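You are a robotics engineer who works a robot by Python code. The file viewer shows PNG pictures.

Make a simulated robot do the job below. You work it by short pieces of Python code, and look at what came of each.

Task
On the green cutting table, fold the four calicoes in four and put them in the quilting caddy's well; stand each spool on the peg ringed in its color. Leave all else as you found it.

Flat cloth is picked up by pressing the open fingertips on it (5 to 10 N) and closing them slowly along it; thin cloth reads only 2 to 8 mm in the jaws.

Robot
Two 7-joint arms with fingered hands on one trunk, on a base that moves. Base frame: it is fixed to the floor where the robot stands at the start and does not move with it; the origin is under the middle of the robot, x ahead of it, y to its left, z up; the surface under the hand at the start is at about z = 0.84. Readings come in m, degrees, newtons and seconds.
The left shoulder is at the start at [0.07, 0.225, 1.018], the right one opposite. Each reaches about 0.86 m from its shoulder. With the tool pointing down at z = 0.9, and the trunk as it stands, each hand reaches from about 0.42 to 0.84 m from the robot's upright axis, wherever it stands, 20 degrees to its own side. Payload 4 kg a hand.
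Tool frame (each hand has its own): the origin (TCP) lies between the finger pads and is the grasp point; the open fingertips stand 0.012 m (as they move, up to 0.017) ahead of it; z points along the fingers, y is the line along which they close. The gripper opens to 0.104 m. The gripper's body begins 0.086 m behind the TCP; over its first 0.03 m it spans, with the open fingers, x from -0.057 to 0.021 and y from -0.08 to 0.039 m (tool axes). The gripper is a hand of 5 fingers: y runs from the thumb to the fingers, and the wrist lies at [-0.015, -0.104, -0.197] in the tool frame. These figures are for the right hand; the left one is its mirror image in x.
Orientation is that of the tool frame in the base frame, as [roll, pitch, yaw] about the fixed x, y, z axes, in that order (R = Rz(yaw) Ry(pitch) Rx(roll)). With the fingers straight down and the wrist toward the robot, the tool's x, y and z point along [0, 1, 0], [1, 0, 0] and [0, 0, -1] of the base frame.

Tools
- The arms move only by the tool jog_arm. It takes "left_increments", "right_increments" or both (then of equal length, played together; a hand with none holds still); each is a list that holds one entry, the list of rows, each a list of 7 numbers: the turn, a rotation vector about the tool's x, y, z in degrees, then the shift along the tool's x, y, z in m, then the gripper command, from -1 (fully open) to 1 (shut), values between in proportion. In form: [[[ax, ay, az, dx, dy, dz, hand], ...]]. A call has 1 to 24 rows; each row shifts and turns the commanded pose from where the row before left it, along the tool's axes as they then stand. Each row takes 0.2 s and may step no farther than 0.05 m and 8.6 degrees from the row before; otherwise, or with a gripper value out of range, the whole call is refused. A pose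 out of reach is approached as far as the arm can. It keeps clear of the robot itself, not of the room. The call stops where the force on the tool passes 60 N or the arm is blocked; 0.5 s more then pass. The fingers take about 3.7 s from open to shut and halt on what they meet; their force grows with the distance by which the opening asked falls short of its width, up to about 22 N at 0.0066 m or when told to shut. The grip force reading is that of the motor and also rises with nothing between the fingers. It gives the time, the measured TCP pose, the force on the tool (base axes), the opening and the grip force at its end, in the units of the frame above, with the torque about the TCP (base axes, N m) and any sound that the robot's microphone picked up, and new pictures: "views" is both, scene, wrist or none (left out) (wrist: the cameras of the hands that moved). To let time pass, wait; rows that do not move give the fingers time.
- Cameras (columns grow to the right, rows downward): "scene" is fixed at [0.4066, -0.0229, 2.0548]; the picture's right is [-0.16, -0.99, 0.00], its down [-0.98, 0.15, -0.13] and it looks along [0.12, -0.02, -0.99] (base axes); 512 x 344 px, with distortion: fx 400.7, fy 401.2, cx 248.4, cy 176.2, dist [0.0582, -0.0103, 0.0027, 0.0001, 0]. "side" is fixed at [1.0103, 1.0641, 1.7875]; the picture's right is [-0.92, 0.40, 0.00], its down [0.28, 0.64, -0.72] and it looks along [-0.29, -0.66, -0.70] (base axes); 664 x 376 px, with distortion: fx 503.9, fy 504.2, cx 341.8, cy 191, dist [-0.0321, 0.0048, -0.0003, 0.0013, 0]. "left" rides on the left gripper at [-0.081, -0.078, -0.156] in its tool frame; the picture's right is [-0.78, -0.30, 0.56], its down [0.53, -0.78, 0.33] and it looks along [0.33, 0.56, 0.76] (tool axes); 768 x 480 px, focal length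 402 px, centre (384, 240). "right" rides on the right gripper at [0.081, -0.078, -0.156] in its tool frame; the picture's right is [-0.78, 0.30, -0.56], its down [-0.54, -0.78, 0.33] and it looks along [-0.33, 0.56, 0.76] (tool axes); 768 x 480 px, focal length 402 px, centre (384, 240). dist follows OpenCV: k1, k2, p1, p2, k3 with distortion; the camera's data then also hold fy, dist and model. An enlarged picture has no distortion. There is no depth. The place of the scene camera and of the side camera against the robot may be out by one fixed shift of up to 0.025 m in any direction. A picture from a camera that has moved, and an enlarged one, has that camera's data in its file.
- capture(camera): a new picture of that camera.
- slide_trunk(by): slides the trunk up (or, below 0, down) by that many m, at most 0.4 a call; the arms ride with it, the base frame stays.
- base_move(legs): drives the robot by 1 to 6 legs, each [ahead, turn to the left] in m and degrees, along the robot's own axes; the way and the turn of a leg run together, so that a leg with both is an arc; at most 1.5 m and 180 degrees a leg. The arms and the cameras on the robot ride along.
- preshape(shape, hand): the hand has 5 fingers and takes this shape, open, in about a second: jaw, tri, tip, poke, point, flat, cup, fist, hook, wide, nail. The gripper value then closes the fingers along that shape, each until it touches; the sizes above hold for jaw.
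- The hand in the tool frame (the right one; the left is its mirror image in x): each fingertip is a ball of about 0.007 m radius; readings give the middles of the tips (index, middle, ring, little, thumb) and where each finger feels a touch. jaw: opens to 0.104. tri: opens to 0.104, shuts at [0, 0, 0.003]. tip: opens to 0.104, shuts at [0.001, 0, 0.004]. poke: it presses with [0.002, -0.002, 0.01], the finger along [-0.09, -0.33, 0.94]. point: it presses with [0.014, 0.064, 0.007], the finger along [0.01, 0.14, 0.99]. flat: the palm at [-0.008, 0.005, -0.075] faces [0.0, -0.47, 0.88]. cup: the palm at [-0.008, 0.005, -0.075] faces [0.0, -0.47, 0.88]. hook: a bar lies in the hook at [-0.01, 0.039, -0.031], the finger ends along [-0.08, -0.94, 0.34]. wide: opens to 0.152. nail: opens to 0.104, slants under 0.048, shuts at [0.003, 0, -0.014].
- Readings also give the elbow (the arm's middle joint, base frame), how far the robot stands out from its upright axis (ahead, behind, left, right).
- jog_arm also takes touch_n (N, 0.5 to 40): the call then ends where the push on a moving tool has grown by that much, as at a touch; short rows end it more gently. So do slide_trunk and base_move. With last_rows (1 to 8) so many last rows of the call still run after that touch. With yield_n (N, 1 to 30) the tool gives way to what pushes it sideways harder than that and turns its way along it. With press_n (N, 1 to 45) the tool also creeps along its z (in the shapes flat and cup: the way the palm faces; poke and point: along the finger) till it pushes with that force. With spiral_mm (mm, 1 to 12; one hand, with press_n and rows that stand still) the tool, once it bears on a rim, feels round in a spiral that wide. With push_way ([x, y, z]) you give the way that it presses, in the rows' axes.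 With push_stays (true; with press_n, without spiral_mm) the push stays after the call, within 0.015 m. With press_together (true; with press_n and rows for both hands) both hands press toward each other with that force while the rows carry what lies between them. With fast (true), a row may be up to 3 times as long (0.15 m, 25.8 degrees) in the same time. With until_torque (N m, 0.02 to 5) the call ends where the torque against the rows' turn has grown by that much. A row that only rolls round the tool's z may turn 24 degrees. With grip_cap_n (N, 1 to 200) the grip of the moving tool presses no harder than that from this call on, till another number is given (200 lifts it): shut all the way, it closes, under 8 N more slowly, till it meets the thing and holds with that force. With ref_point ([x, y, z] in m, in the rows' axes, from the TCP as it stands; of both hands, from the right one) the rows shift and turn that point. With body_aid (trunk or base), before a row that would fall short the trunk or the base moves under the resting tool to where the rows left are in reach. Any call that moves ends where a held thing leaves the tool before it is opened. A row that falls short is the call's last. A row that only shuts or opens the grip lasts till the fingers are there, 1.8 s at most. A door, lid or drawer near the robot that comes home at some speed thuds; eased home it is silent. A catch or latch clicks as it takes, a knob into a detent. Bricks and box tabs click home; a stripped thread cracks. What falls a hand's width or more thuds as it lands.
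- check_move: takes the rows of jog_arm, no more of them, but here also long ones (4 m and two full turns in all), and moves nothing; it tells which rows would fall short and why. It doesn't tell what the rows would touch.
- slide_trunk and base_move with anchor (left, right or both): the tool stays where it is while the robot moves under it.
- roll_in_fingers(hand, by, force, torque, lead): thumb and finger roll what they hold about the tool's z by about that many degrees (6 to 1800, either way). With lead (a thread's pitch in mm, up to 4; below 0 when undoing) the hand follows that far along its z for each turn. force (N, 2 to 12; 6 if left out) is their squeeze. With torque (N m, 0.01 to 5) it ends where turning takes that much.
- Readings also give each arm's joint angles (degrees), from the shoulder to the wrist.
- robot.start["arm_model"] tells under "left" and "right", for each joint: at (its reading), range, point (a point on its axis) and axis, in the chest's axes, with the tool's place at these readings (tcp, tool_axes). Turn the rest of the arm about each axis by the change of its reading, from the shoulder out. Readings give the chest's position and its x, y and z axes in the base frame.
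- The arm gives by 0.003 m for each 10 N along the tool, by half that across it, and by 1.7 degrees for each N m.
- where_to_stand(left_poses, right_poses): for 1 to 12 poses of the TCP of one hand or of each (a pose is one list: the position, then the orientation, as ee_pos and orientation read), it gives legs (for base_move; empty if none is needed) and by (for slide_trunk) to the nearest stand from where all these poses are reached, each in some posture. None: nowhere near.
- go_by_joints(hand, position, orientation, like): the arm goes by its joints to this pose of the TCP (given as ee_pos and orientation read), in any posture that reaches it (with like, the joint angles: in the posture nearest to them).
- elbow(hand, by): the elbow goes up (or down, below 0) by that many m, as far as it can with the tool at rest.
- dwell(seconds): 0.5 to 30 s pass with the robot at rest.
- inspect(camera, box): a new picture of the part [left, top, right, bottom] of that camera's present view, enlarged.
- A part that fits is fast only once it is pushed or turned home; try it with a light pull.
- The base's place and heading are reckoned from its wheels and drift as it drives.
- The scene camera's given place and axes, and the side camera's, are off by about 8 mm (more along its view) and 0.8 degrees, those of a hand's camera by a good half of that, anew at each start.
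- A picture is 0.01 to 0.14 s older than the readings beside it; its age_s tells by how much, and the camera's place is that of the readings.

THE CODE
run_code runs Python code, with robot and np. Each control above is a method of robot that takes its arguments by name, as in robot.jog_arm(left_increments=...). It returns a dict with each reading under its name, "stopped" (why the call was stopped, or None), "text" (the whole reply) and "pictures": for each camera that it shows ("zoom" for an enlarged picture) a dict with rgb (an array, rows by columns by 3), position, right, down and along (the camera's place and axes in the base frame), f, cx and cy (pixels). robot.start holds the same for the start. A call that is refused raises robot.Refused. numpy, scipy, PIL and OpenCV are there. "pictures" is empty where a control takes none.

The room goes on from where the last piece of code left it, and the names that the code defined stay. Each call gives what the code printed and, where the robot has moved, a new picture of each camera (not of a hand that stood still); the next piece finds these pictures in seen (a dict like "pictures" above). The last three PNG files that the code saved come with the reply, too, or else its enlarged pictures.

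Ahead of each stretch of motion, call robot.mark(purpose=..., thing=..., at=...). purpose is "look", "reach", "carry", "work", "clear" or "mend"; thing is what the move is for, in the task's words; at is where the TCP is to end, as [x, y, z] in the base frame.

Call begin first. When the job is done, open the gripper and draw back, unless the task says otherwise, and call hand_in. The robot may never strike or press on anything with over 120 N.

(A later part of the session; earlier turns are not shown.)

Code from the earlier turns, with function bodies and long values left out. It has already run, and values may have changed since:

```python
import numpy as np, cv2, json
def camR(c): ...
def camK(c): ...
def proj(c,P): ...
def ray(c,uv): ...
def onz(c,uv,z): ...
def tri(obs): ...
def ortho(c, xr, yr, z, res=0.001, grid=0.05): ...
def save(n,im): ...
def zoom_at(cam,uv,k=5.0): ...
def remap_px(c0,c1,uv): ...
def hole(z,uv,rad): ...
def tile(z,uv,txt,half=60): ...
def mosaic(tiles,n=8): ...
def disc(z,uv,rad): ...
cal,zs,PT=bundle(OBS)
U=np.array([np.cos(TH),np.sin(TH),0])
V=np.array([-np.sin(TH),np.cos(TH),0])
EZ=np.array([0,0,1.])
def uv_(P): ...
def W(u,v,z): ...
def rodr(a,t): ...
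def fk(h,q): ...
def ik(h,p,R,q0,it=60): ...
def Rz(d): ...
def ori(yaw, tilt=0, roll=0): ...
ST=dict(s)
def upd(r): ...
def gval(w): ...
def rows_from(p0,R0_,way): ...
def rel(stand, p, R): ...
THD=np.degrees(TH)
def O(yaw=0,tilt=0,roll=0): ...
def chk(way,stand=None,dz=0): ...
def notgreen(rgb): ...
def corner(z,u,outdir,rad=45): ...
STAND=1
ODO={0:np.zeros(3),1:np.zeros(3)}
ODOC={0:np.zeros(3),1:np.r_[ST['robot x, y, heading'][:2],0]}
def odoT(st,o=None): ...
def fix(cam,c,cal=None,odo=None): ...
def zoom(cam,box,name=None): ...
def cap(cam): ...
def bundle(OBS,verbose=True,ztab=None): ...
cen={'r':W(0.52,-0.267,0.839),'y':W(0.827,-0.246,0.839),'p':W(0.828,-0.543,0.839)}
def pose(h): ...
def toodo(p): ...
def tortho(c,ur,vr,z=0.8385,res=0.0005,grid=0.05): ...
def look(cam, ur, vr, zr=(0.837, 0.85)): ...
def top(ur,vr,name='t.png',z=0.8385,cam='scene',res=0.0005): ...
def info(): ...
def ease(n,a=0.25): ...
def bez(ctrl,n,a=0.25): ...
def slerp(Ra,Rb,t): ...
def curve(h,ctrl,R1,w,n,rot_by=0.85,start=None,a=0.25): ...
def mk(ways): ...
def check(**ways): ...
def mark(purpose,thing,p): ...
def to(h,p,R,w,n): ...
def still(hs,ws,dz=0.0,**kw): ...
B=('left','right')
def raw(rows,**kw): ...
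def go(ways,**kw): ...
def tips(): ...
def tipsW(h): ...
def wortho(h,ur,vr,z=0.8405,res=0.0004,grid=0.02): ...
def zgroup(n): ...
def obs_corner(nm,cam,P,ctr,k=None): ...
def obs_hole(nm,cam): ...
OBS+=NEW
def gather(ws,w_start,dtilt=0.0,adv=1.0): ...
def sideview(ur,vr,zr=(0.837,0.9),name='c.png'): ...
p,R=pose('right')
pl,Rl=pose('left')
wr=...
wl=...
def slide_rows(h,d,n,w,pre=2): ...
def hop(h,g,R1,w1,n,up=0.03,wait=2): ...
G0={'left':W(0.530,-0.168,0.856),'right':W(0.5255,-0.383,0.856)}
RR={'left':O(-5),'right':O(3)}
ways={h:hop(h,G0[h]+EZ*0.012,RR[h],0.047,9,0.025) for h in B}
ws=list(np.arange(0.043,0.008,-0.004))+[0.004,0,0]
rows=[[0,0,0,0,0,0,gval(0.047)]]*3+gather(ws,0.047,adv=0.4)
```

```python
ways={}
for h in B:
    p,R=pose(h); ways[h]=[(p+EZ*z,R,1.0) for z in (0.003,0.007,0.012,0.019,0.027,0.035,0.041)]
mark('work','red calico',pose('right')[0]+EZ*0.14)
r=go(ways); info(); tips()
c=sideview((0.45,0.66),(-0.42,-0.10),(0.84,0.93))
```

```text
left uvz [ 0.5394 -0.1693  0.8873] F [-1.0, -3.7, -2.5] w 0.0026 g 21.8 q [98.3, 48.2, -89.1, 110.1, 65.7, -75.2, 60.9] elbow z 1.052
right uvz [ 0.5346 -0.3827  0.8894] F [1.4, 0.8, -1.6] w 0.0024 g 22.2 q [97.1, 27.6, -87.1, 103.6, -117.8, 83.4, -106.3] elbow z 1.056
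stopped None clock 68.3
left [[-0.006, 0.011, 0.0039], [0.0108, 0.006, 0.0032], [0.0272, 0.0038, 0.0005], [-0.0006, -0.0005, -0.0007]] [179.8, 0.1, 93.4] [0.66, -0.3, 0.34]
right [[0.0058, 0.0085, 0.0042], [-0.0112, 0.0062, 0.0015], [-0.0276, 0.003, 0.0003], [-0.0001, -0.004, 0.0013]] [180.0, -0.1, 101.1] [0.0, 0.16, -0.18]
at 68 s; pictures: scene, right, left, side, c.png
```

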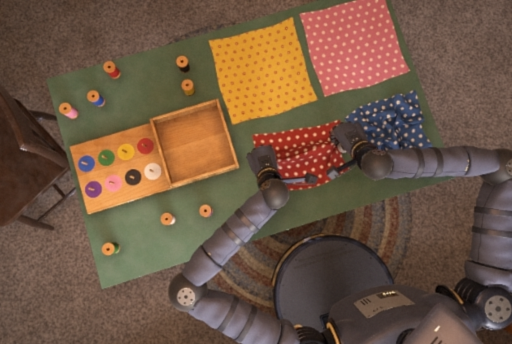

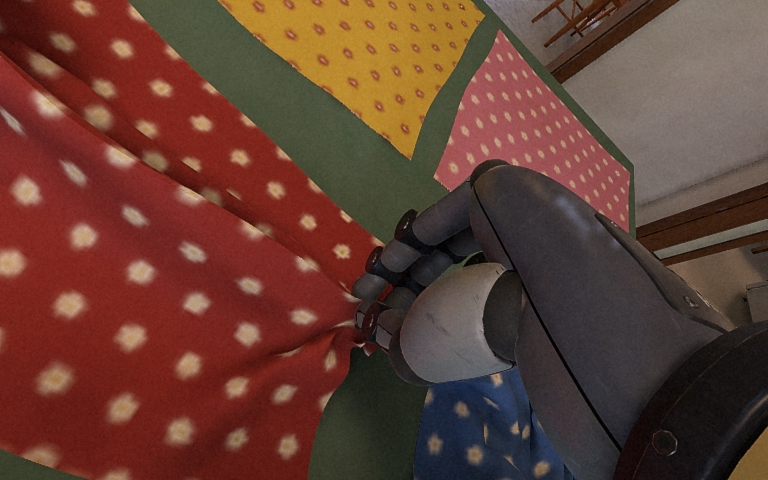

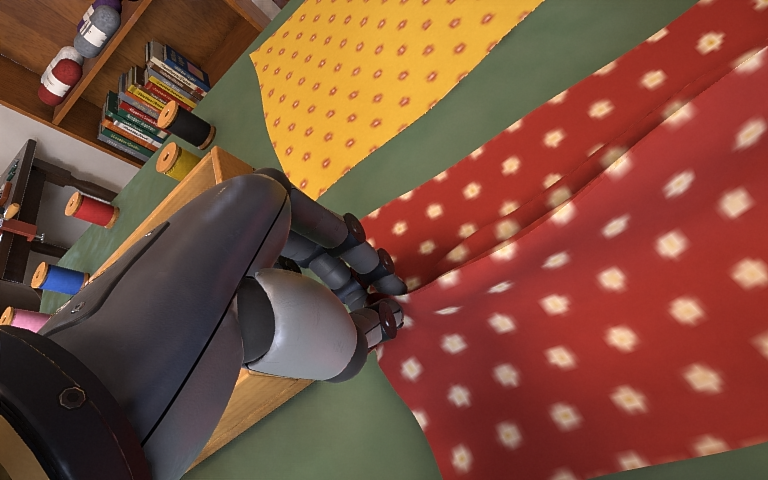

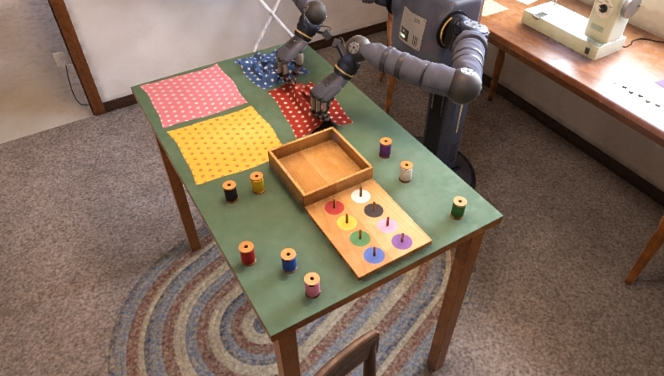

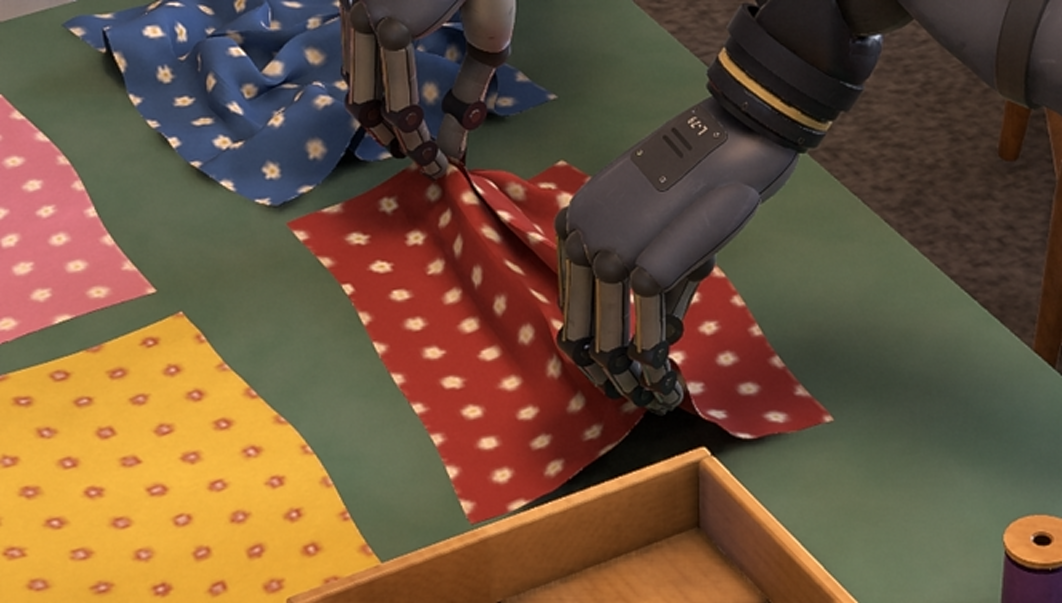

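```python
G0={'left':W(0.655,-0.166,0.992),'right':W(0.655,-0.383,0.992)}
mark('work','red calico',G0['right'])
ways={}
for h in B:
    p,R=pose(h); ways[h]=curve(h,[p+EZ*0.09,G0[h]-U*0.07,G0[h]],O({'left':-3,'right':3}[h],0),0.0,14)
if check(**ways):
    r=go(ways); info()
    c=sideview((0.55,0.75),(-0.42,-0.10),(0.84,1.02))
```

```text
left_increments 14 max step 0.0159 0.15
right_increments 14 max step 0.0161 0.01
every row is in reach
left uvz [ 0.6555 -0.1661  0.9913] F [-2.0, -1.8, -2.6] w 0.0026 g 21.7 q [105.6, 32.0, -85.4, 73.2, 75.8, -77.4, 40.0] elbow z 1.096
right uvz [ 0.6552 -0.3827  0.991 ] F [0.7, 2.4, 1.1] w 0.0024 g 22.4 q [104.2, 14.3, -82.7, 64.7, -109.2, 80.3, -132.5] elbow z 1.099
stopped None clock 71.6
at 72 s; pictures: scene, right, left, side, c.png
```

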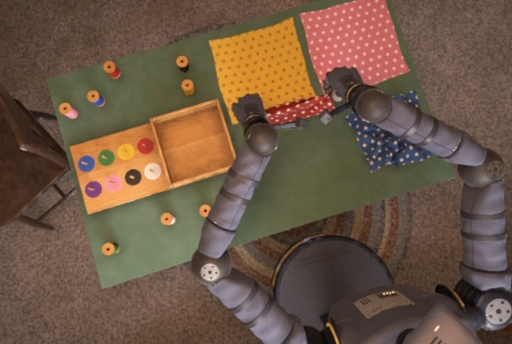

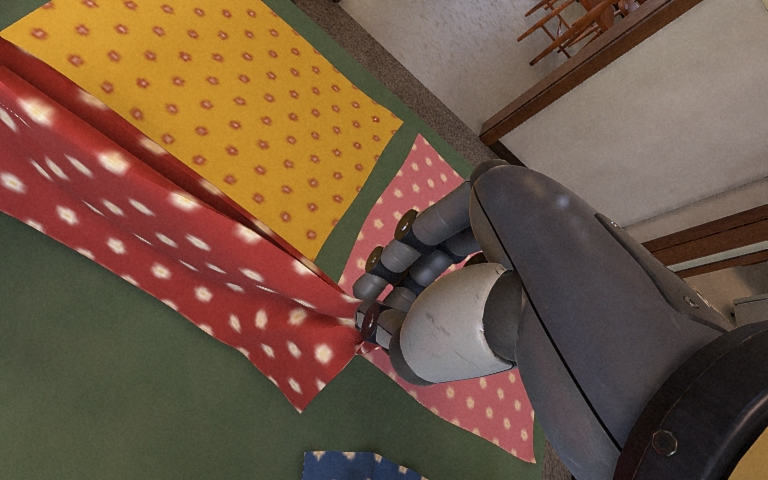

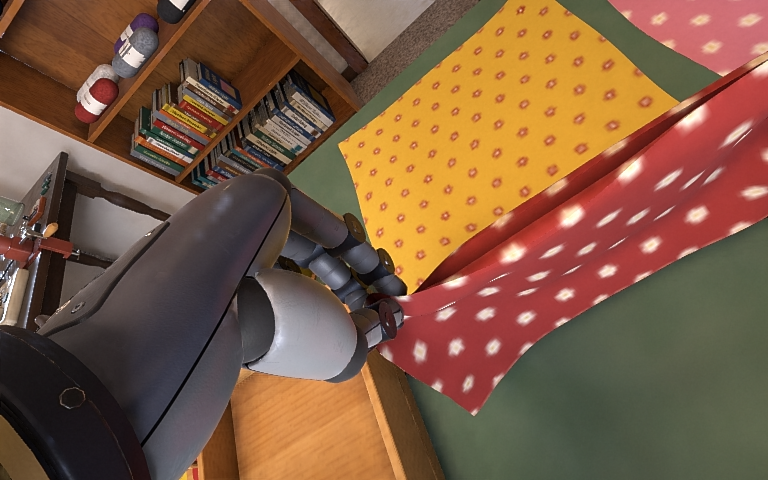

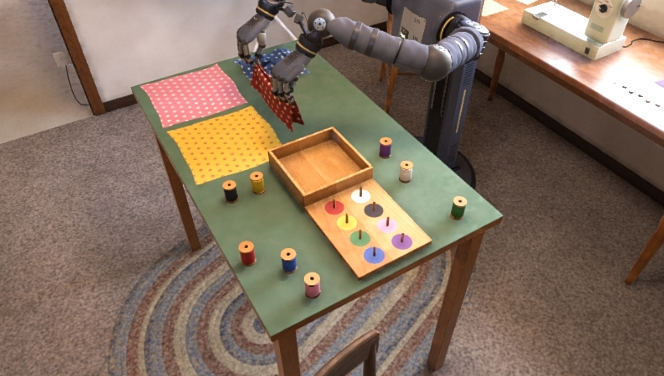

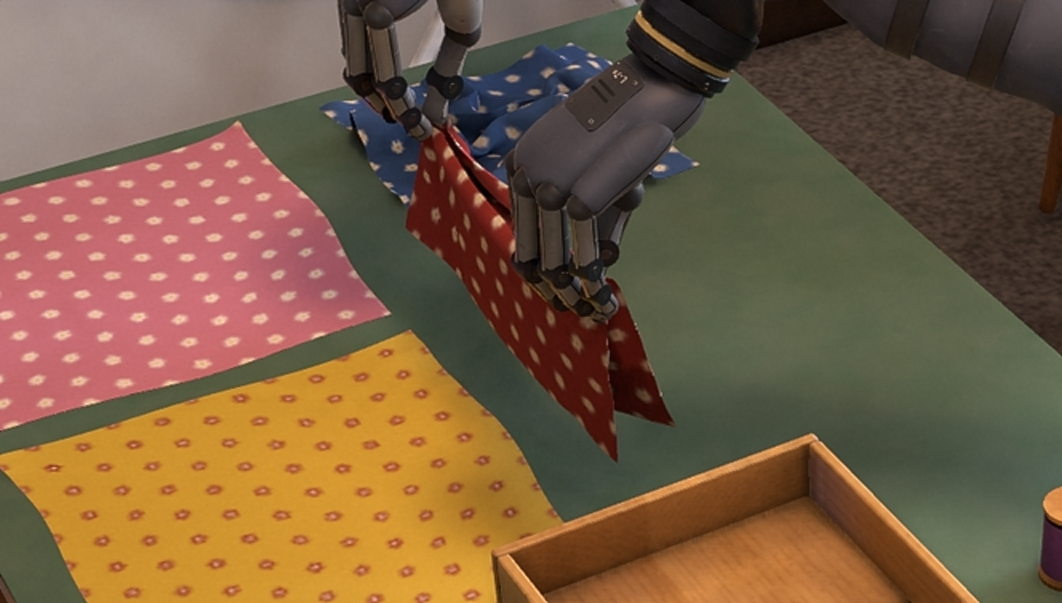

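```python
cl=fix('left',cap('left')); cr=fix('right',cap('right'))
P,e=tri([(cl,(474,414)),(c,np.array((675,427))/1.6)]); print('NL',uv_(P),P[2],e)
for nm,px,v in(('FL',(617,461),-0.14),('FR',(406,228),-0.41)):
    d=ray(c,np.array(px)/1.6)[0]; t=(v-c['position']@V)/(d@V); P=c['position']+t*d; print(nm,uv_(P),P[2])
a=zoom('left',[380,60,768,420]); save('a.png',a['rgb'])
t=top((0.58,0.76),(-0.44,-0.12),z=0.96,res=0.0003)
```

```text
NL [ 0.6167 -0.144 ] 0.8866280717261928 [array([0.1, 0.7]), array([-0.4,  0.1])]
FL [ 0.6578 -0.14  ] 0.88015826737414
FR [ 0.6702 -0.41  ] 0.8972644197461235
at 72 s; pictures: a.png, t.png
```

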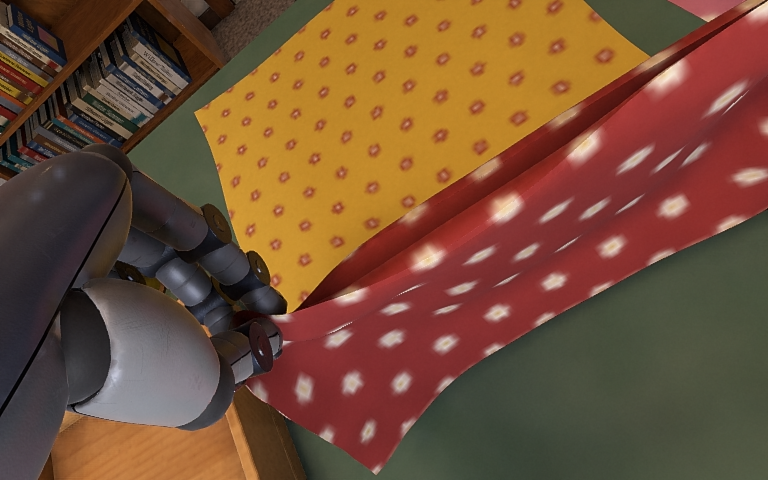

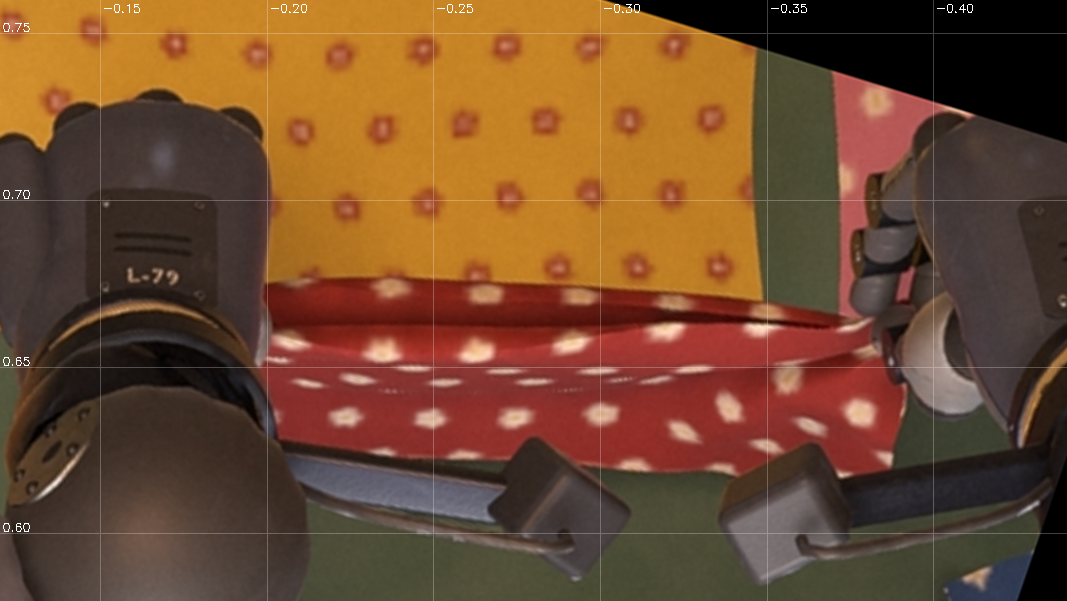

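```python
VV={'left':-0.166,'right':-0.383}; YW={'left':-3,'right':3}
mark('work','red calico',W(0.635,-0.383,0.862))
prof=[(0.645,0.991,0),(0.622,0.990,-1),(0.592,0.988,-2),(0.560,0.985,-4),(0.530,0.980,-6),(0.505,0.974,-8),(0.488,0.968,-10),(0.482,0.962,-12),(0.485,0.956,-14),(0.494,0.950,-15),(0.507,0.943,-16),(0.522,0.935,-17),(0.538,0.925,-18),(0.554,0.914,-19),(0.570,0.902,-20),(0.586,0.890,-20),(0.601,0.879,-20),(0.615,0.870,-20),(0.627,0.864,-20),(0.635,0.862,-20)]
ways={h:[(W(u,VV[h],z),O(YW[h],t),1.0) for u,z,t in prof] for h in B}
if check(**ways):
    r=go(ways); info()
    c=sideview((0.48,0.68),(-0.42,-0.10),(0.84,0.90))
```

```text
left_increments 20 max step 0.0321 2.0
right_increments 20 max step 0.0321 2.0
every row is in reach
left uvz [ 0.6347 -0.1658  0.8629] F [-3.1, -2.5, 0.3] w 0.0024 g 22.1 q [96.2, 27.0, -89.6, 62.9, 84.0, -81.1, 33.7] elbow z 1.05
right uvz [ 0.6348 -0.383   0.8622] F [1.3, 1.6, 0.4] w 0.0024 g 22.5 q [94.3, 9.1, -85.5, 52.5, -100.6, 83.4, -140.5] elbow z 1.043
stopped None clock 76.4
at 77 s; pictures: scene, right, left, side, c.png
```

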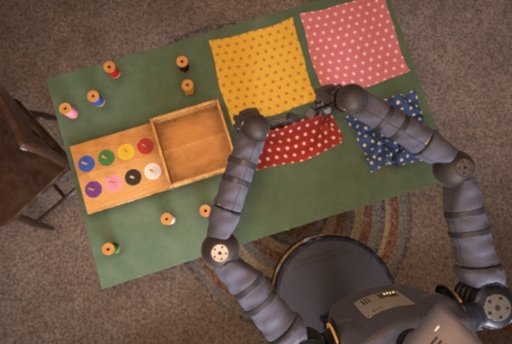

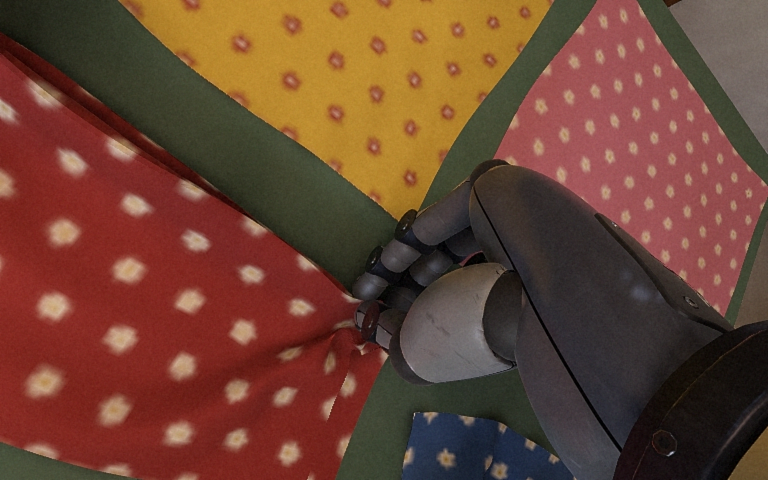

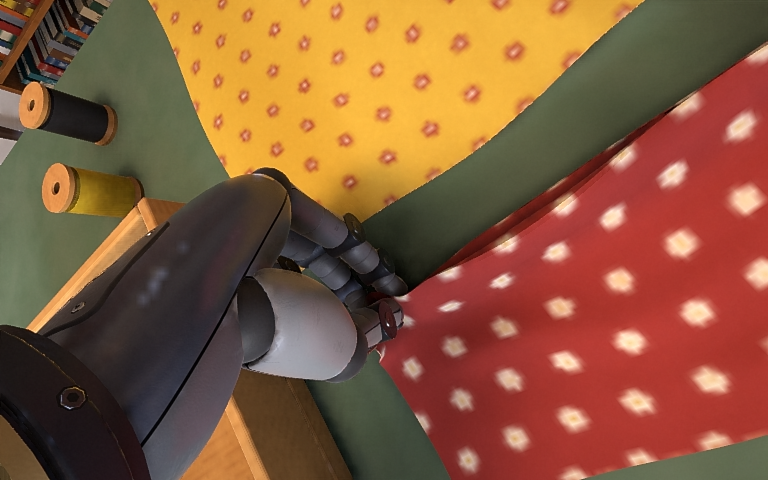

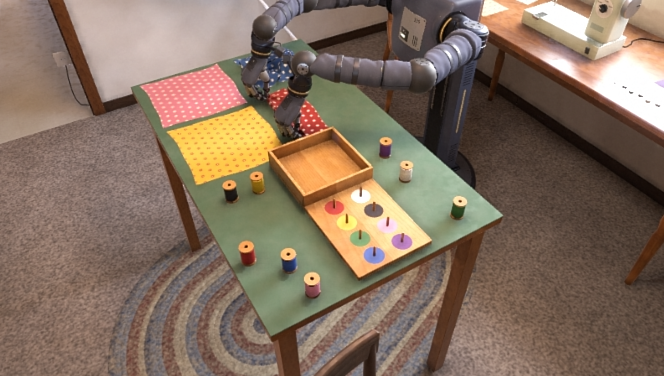

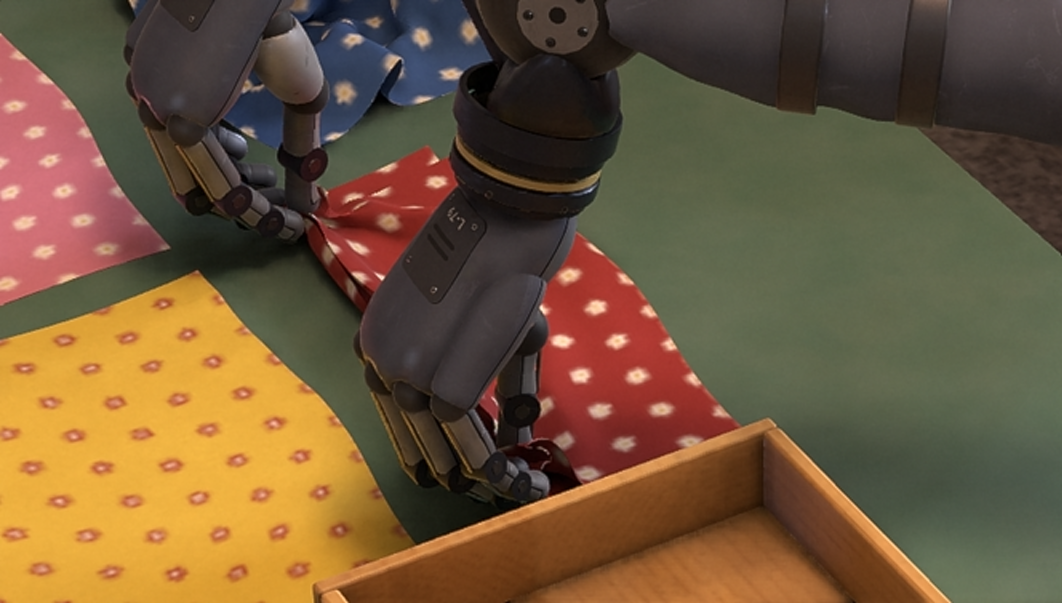

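```python
mark('clear','red calico',W(0.62,-0.44,0.99))
ways={}
for h,g,yw in(('left',W(0.60,-0.07,1.0),-35),('right',W(0.60,-0.46,1.0),35)):
    p,R=pose(h)
    w=[(p,R,gval(0.03))]*3+[(p+W(0.004,0,0.002),R,gval(0.03)),(p+W(0.012,0,0.008),R,gval(0.03)),(p+W(0.022,0,0.022),R,gval(0.035))]
    w+=curve(h,[w[-1][0]+W(0.02,0,0.06),g+U*0.02,g],O(yw,0),0.06,9,rot_by=1.0,start=(w[-1][0],R))
    ways[h]=w
if check(**ways):
    r=go(ways); info()
    c=sideview((0.48,0.68),(-0.42,-0.10),(0.84,0.88))
    t=top((0.46,0.72),(-0.46,-0.08),z=0.843)
```

```text
left_increments 15 max step 0.0236 4.16
right_increments 15 max step 0.0222 4.13
every row is in reach
left uvz [ 0.5998 -0.0695  1.0008] F [-0.8, -2.2, -1.1] w 0.0605 g 0.0 q [101.5, 49.7, -75.8, 77.8, 95.3, -77.1, -4.4] elbow z 1.067
right uvz [ 0.6002 -0.4603  1.0005] F [0.6, 0.8, 2.0] w 0.059 g 0.0 q [100.1, 33.7, -73.8, 80.0, -93.4, 76.6, -167.4] elbow z 1.072
stopped None clock 80.8
at 81 s; pictures: scene, right, left, side, c.png, t.png
```

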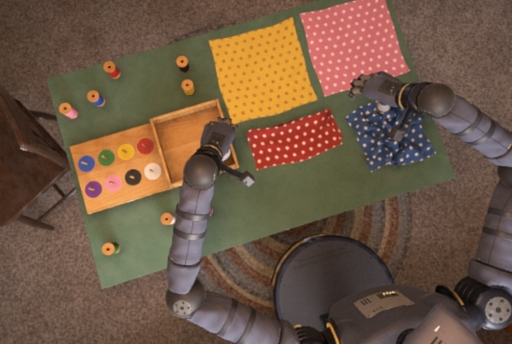

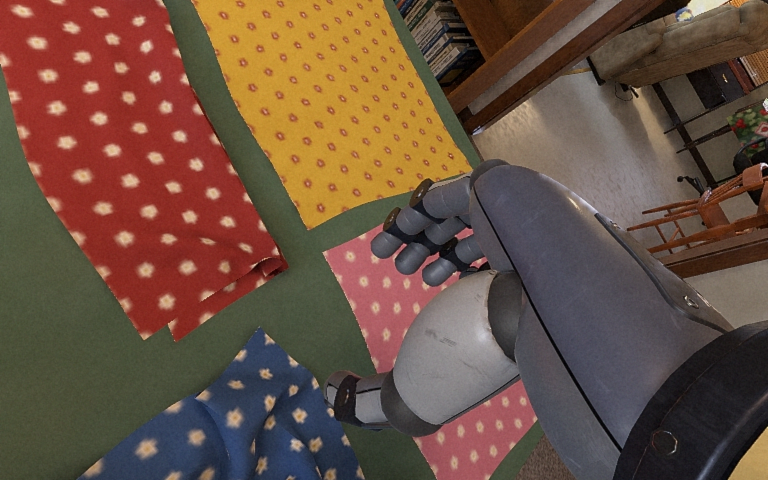

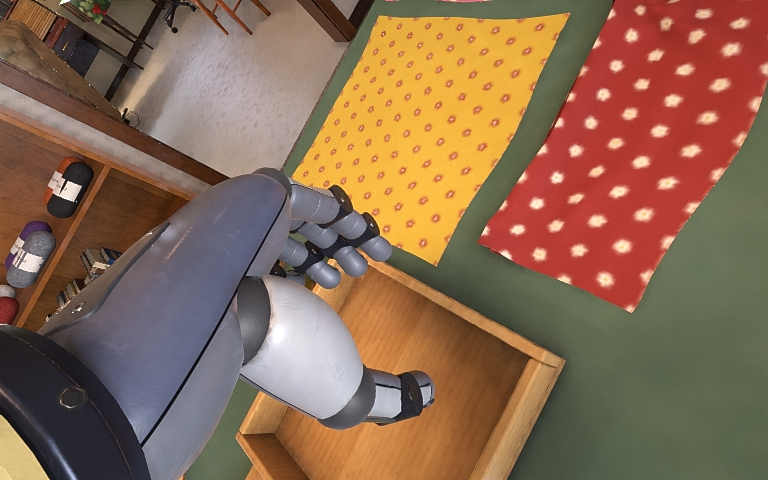

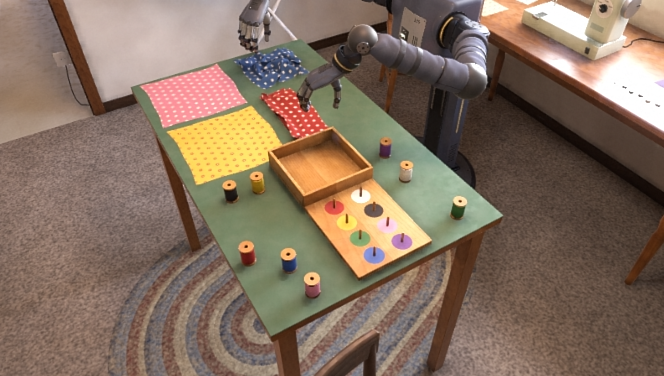

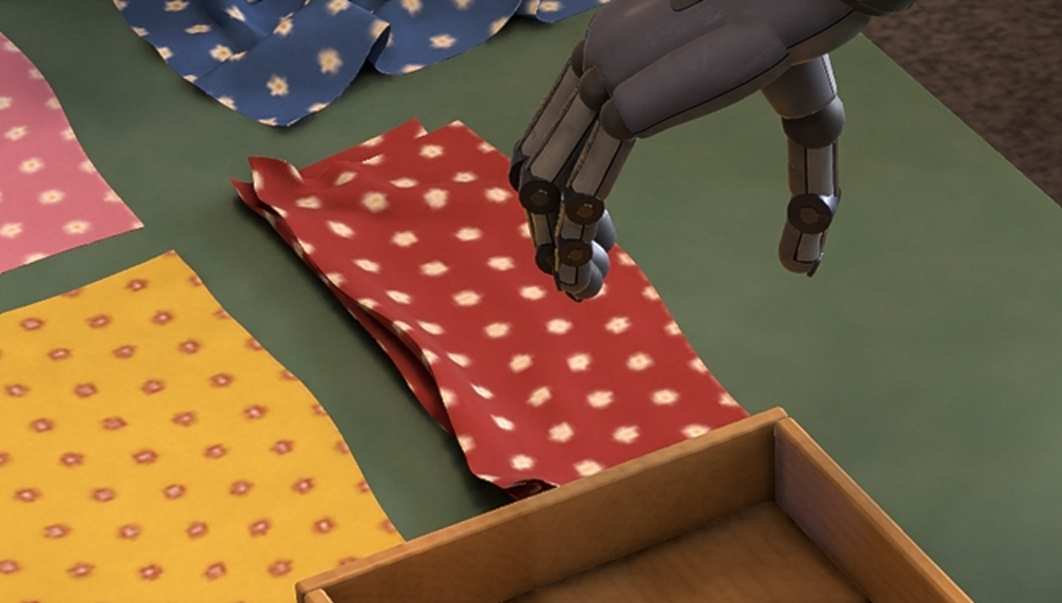

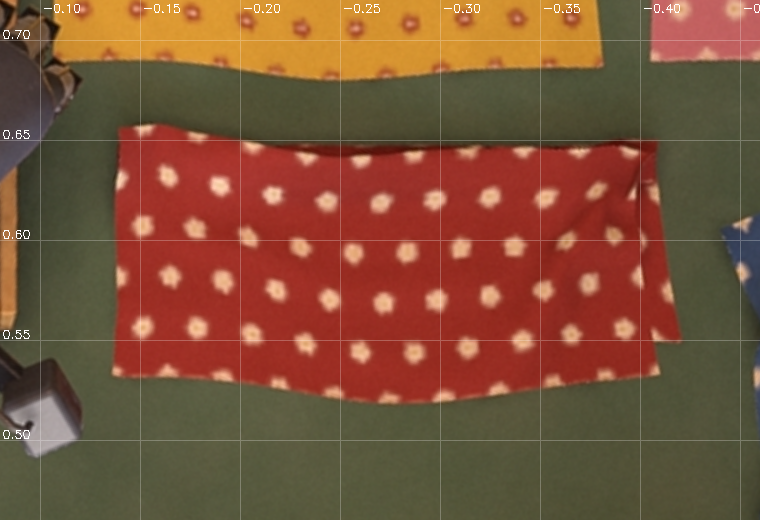

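```python
a=fix('scene',zoom('scene',[300,250,460,344])); save('a.png',cv2.resize(a['rgb'],None,fx=2,fy=2))
b=fix('side',zoom('side',[370,0,520,130])); save('b.png',cv2.resize(b['rgb'],None,fx=1.5,fy=1.5))
print(ST['chest position'],ST['stands out'],ST['robot x, y, heading'])
```

```text
[0.0162, -0.3402, 1.0207] [0.7, 0.27, 0.54, 0.47] [0.0163, -0.3376, 7.8]
at 81 s; pictures: a.png, b.png
```

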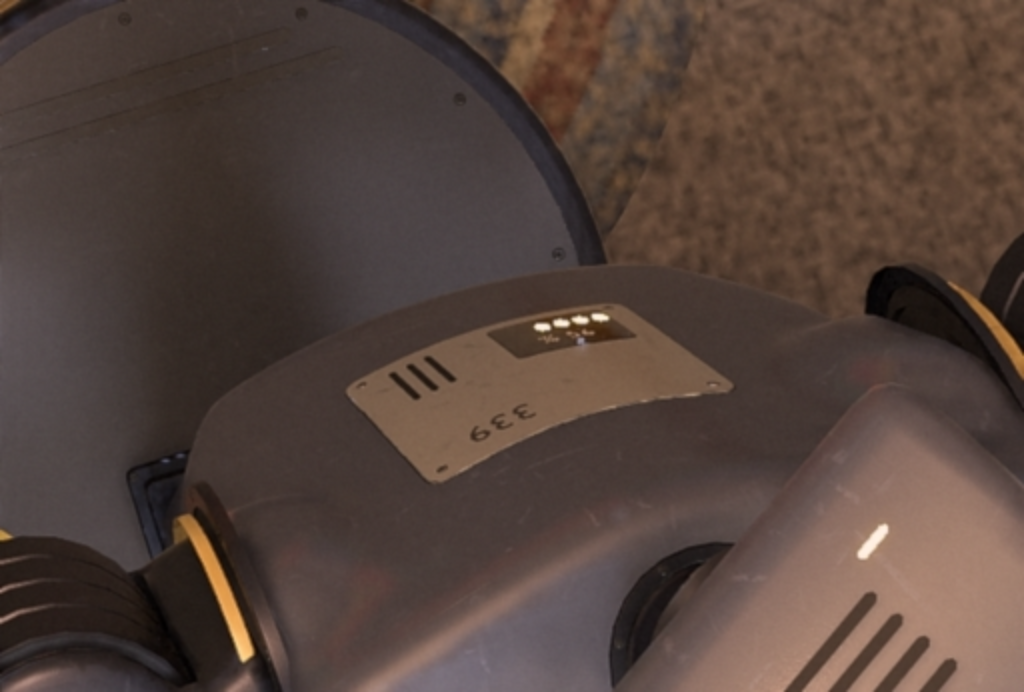

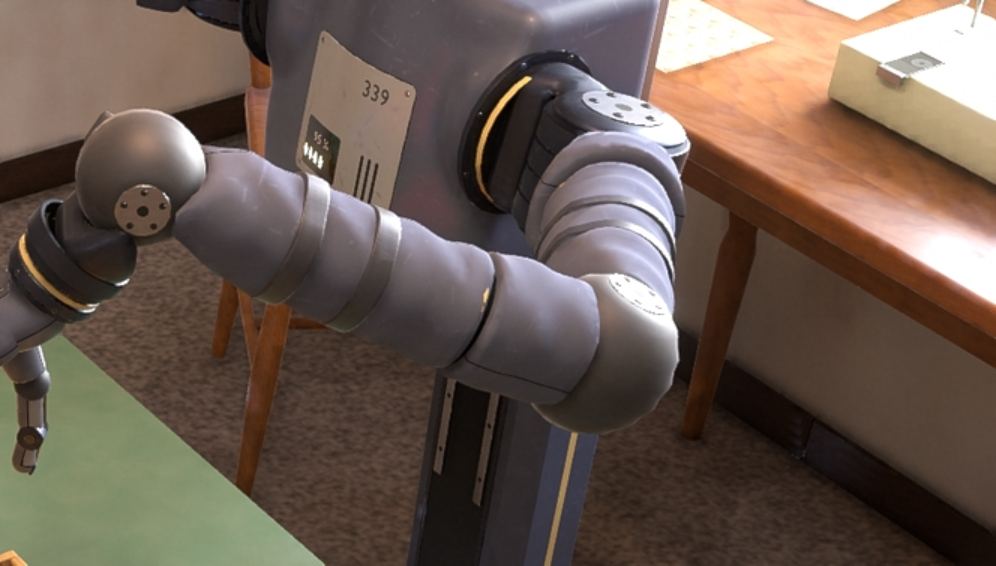

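```python
P,e=tri([(a,np.array((570,320))/2),(b,np.array((313,155))/1.5)]); print(uv_(P),P[2],e)
for z in (0.85,0.9):
    Q=onz(a,np.array([[420,300],[620,265],[215,405]])/2,z); print(z,uv_(Q))
Ro,to_=odoT(1); bb=Ro@np.r_[ST['robot x, y, heading'][:2],0]+to_; print('base uv',uv_(bb))
def rel(stand,p,R):
    b=W(stand[0],stand[1],0); Rb=Rz(THD+stand[2]); x,y,hd=ST['robot x, y, heading']; Ro,t_=odoT(STAND)
    T=Ro@Rz(hd)@Rb.T
    return T@(p-b)+Ro@np.array([x,y,0])+t_,T@R
def chk(way,stand=None,dz=0):
    kw={}
    for h,w in way.items():
        w2=[]
        for p,R in w:
            if stand is not None: p,R=rel(stand,p,R)
            w2.append((p-EZ*dz,R,0.3))
        kw[h+'_increments']=[rows_from(*pose(h),w2)]
    t=robot.check_move(**kw)['text']; return '\n'.join(l for l in t.split('\n') if 'fingertips at' not in l)
S2=(0.12,-0.33,0)
print(chk({'left':[(W(.594,-.272,.92),O(-90)),(W(.594,-.272,.85),O(-90)),(W(.594,-.29,1.03),O(-90)),(W(.66,-.05,1.03),O(-90)),(W(.66,.08,.88),O(-90,20)),(W(.66,.08,1.0),O(-90)),(W(.66,-.04,.88),O(-90,-20))]},S2))
print(chk({'left':[(W(.75,-.14,.95),O(0)),(W(.84,-.135,.85),O(0)),(W(.7,-.135,.99),O(0)),(W(.55,-.15,.86),O(0,20))],'right':[(W(.75,-.36,.95),O(0)),(W(.84,-.357,.85),O(0)),(W(.7,-.357,.99),O(0)),(W(.55,-.37,.86),O(0,20))]},S2))
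print(chk({'left':[(W(.75,-.3,.95),O(0)),(W(.84,-.43,.85),O(-5)),(W(.7,-.2,.99),O(0))],'right':[(W(.75,-.55,.95),O(0)),(W(.84,-.655,.85),O(0)),(W(.7,-.425,.99),O(0))]},S2))
```

```text
[ 0.1025 -0.3667] 0.9394316851597397 [array([0. , 0.3]), array([-0.2,  0.1])]
0.85 [[ 0.1077 -0.3304]
 [ 0.0953 -0.4212]
 [ 0.0918 -0.228 ]]
0.9 [[ 0.1195 -0.319 ]
 [ 0.1077 -0.4061]
 [ 0.1043 -0.2209]]
base uv [-0.029  -0.3321]
every row is in reach
left hand would fall short: row 4 (row 4: joint 4 at its end (1 is at the shoulder); short by 0.039 m and 4.0 degrees; the last pose is in reach with the trunk moved by -0.15 m; with body_aid the robot looks for a place from which the rows are in reach)
every row is in reach
at 81 s; pictures: scene, side
```

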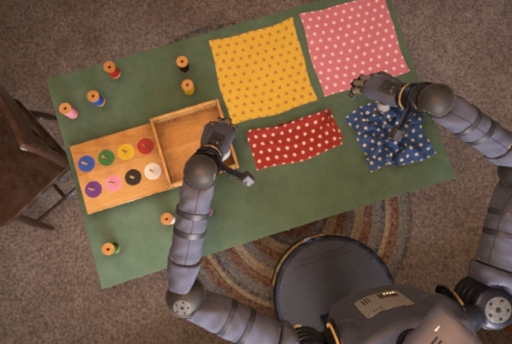

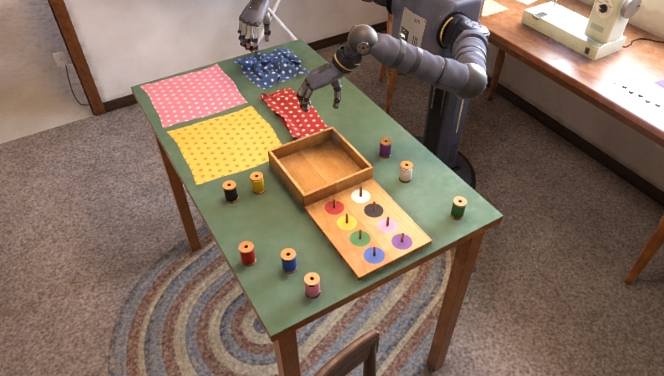

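```python
mark('reach','red calico',W(0.594,-0.272,0.855))
r=upd(robot.base_move(legs=[[0.149,0.3]]))
print(r['stopped'],r['robot x, y, heading'])
def newstand():
    global STAND
    Ro,t_=odoT(STAND); c=np.r_[ST['robot x, y, heading'][:2],0]; d=Ro@c+t_-c; yaw=ODO[STAND][2]
    STAND+=1; ODOC[STAND]=c; ODO[STAND]=np.array([d[0],d[1],yaw])
newstand(); info()
```

```text
None [0.1618, -0.3206, 7.9]
left uvz [ 0.7489 -0.0696  1.0009] F [-0.7, -1.1, -0.9] w 0.0605 g 0.1 q [101.5, 49.7, -75.8, 77.8, 95.4, -77.0, -4.3] elbow z 1.067
right uvz [ 0.7506 -0.4602  1.0008] F [0.6, 1.8, 0.6] w 0.059 g 0.0 q [100.1, 33.6, -73.8, 79.8, -93.3, 76.7, -167.4] elbow z 1.072
stopped None clock 82.8
at 83 s; pictures: scene, right, left, side
```

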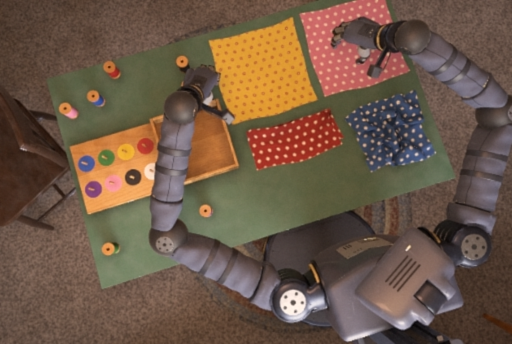

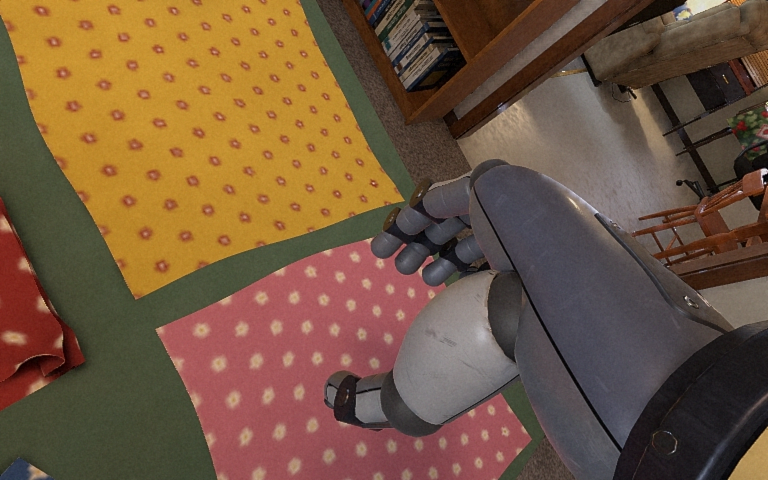

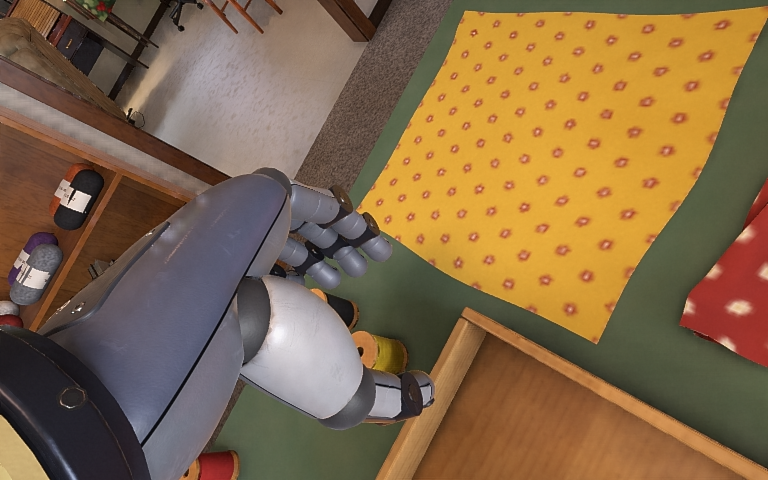

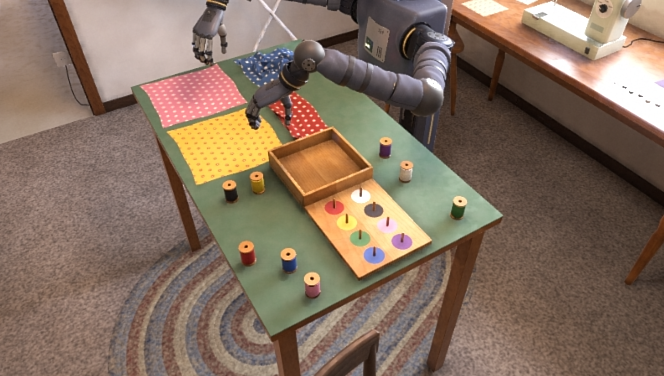

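```python
NEW=[obs_corner(n,'left',PT[n],cen[n[0]]) for n in('yNL','yFR','yNR')]+[obs_corner(n,'right',PT[n],cen[n[0]]) for n in('yNR','pNL','pFR')]
NEW=[o for o in NEW if o]
save('m.png',mosaic([tile(o[2],o[3],o[1]+o[0]) for o in NEW]))
zs=bundle(OBS+NEW,ztab=0.8398)
```

```text
scene [ 0.6207 -0.3902 -0.4539] [-0.015   0.0152  0.0039]
side [ 0.0877 -0.4216  0.0924] [-0.0003  0.0133 -0.0032]
left [ 0.0839  0.0759 -0.033 ] [-0.0008 -0.0026 -0.0073]
right [0.0634 0.2418 0.0675] [ 0.0038  0.0005 -0.0021]
{0: (array([0., 0.]), np.float64(0.0)), 1: (array([0.0001, 0.0047]), np.float64(-0.3377317001455868)), 2: (array([-0.0015,  0.0033]), np.float64(-0.23415041965250982))}
{'c': 0.8405, 'd': 0.8567, 'h': 0.8912, 't': 0.8395, 'w': 0.8966}
rms mm 0.337879803813333
yFL side 0 [-0.4867  1.9234]
at 83 s; pictures: m.png
```

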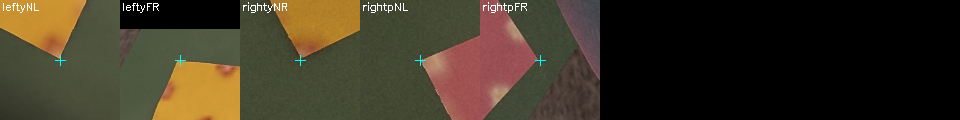

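```python
OBS+=NEW
g=W(0.592,-0.274,0.857)
mark('reach','red calico',g)
wl=curve('left',[g+EZ*0.09,g],O(-90),0.066,14)
if check(left=wl):
    r=go(dict(left=wl)); info(); tips()
    rows=[[0,0,0,0,0,0,gval(0.066)]]*4+gather(list(np.arange(0.0625,0.034,-0.0035)),0.066,adv=0.7)
    r=raw(dict(left=rows),press_n=7); info(); tips()
    a=zoom('left',[330,150,768,480]); save('a.png',a['rgb'])
    t=top((0.46,0.72),(-0.46,-0.08),z=0.843)
```

```text
left_increments 14 max step 0.0272 4.67
every row is in reach
left uvz [ 0.5926 -0.2739  0.8569] F [-0.3, -0.5, -0.5] w 0.0673 g 0.2 q [83.2, 41.6, -75.6, 104.8, 104.9, -68.0, -29.3] elbow z 0.993
right uvz [ 0.7494 -0.4591  1.0003] F [0.8, 2.1, 1.1] w 0.059 g 0.1 q [99.9, 33.7, -73.9, 80.0, -93.4, 76.5, -167.3] elbow z 1.073
stopped None clock 86.1
left [[-0.0063, 0.0394, 0.004], [0.0112, 0.0403, 0.0049], [0.0283, 0.0399, 0.0001], [-0.0002, -0.0411, 0.0034]] [-179.9, -0.1, 8.0] [0.08, 0.12, 0.05]
right [[0.0062, 0.0376, 0.0034], [-0.0107, 0.0375, 0.0049], [-0.0281, 0.038, 0.0002], [-0.0001, -0.0382, 0.0029]] [-179.9, 0.0, 132.9] [-0.31, 0.19, -0.07]
left uvz [ 0.5921 -0.2859  0.8504] F [1.0, -1.5, 6.9] w 0.0242 g 5.4 q [82.4, 40.1, -75.9, 104.5, 103.6, -66.9, -28.3] elbow z 0.989
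right uvz [ 0.7489 -0.4595  1.0007] F [0.6, 1.9, 1.2] w 0.059 g 0.0 q [99.9, 33.7, -73.9, 80.0, -93.4, 76.5, -167.3] elbow z 1.073
stopped None clock 89.2
left [[-0.0051, 0.0132, 0.0029], [0.011, 0.0174, 0.0017], [0.0282, 0.0181, -0.0002], [-0.0018, -0.0025, -0.0027]] [179.7, -0.1, 8.0] [-0.03, 0.19, -0.1]
right [[0.0062, 0.0376, 0.0034], [-0.0107, 0.0375, 0.0049], [-0.0281, 0.038, 0.0002], [-0.0001, -0.0382, 0.0029]] [180.0, 0.0, 132.9] [-0.3, 0.18, -0.04]
at 90 s; pictures: scene, left, side, a.png, t.png
```

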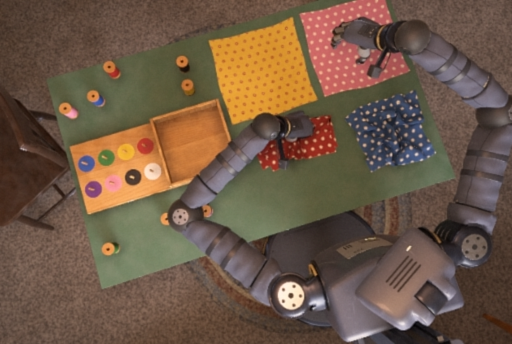

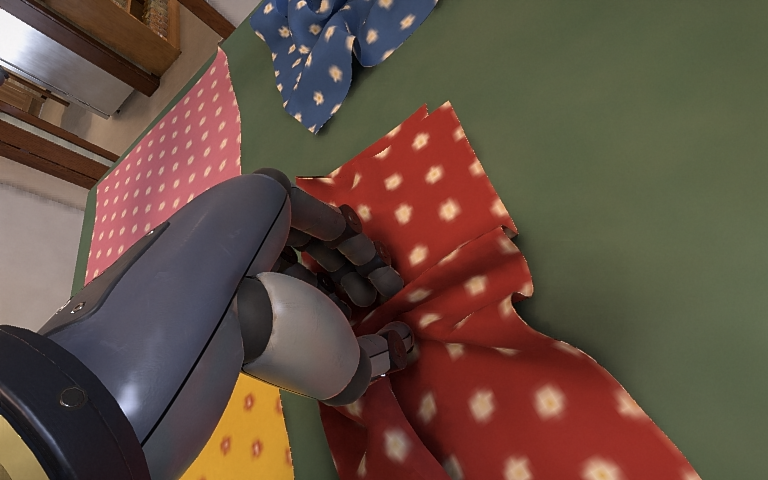

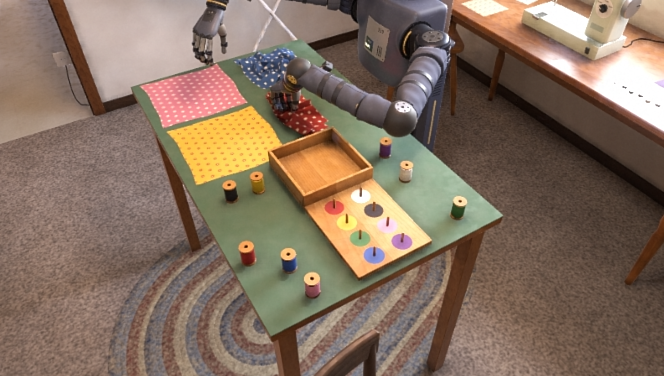

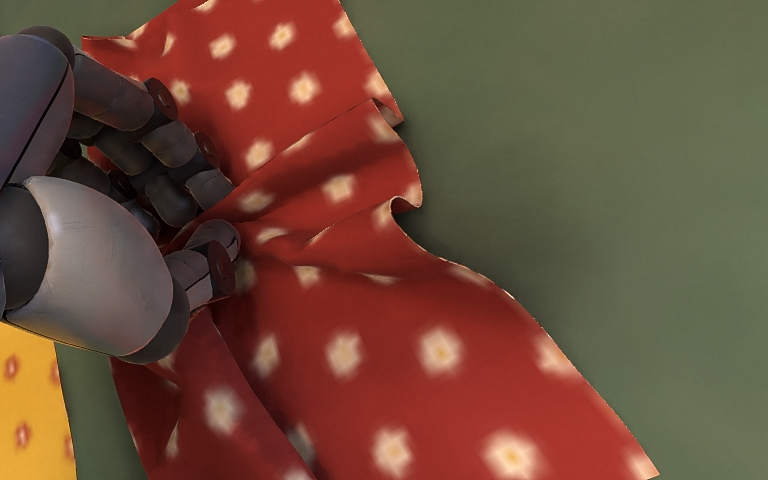

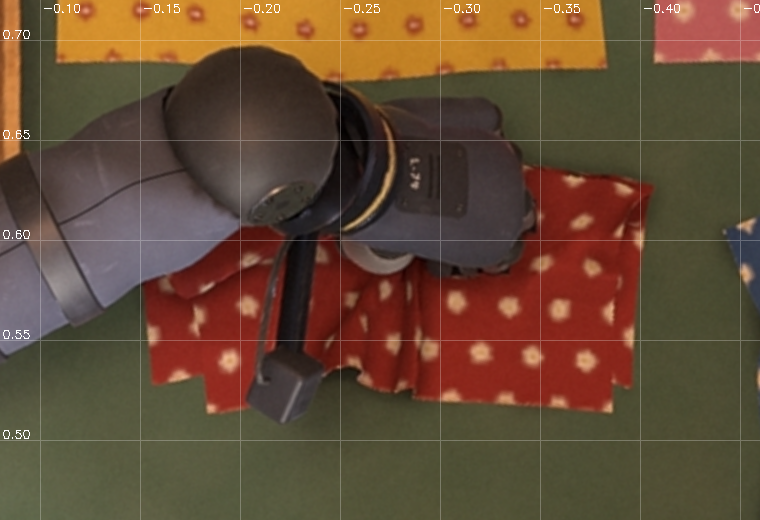

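```python
c=sideview((0.50,0.67),(-0.41,-0.13),(0.84,0.87))
a=zoom('left',[290,300,560,480]); save('a.png',a['rgb'])
a=zoom('left',[380,190,580,350]); save('b.png',a['rgb'])
print(r['text'])
```

```text
clock: 89.2
left_ee_pos: [0.6267, -0.2036, 0.8504]
left_orientation: [179.7, -0.1, 8.0]
left_contact_force: [1.0, -1.5, 6.9]
left_ft_torque: [-0.03, 0.19, -0.1]
left_width: 0.0242
left_grip_force: 5.4
left_shape: jaw
left_fingertips: [[-0.0051, 0.0132, 0.0029], [0.011, 0.0174, 0.0017], [0.0282, 0.0181, -0.0002], [0.0428, 0.0192, -0.0121], [-0.0018, -0.0025, -0.0027]]
left_joint angles: [82.4, 40.1, -75.9, 104.5, 103.6, -66.9, -28.3]
left_elbow: [0.438, 0.144, 0.989]
right_ee_pos: [0.8064, -0.3533, 1.0007]
right_orientation: [180.0, 0.0, 132.9]
right_contact_force: [0.6, 1.9, 1.2]
right_ft_torque: [-0.3, 0.18, -0.04]
right_width: 0.059
right_grip_force: 0.0
right_shape: jaw
right_fingertips: [[0.0062, 0.0376, 0.0034], [-0.0107, 0.0375, 0.0049], [-0.0281, 0.038, 0.0002], [-0.0428, 0.0407, -0.0118], [-0.0001, -0.0382, 0.0029]]
right_joint angles: [99.9, 33.7, -73.9, 80.0, -93.4, 76.5, -167.3]
right_elbow: [0.565, -0.661, 1.073]
left joints allow a turn about the tool's z of: [150.0, -210.0]
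trunk travel left (down, up): [-0.512, 0.428]
robot x, y, heading: [0.1618, -0.3206, 7.9]
stands out: [0.7, 0.27, 0.49, 0.47]
chest position: [0.1649, -0.3207, 1.0227]
chest axes: [[0.9907, 0.136, 0.0004], [-0.136, 0.9907, 0.0002], [-0.0004, -0.0002, 1.0]]
at 90 s; pictures: c.png, a.png, b.png
```

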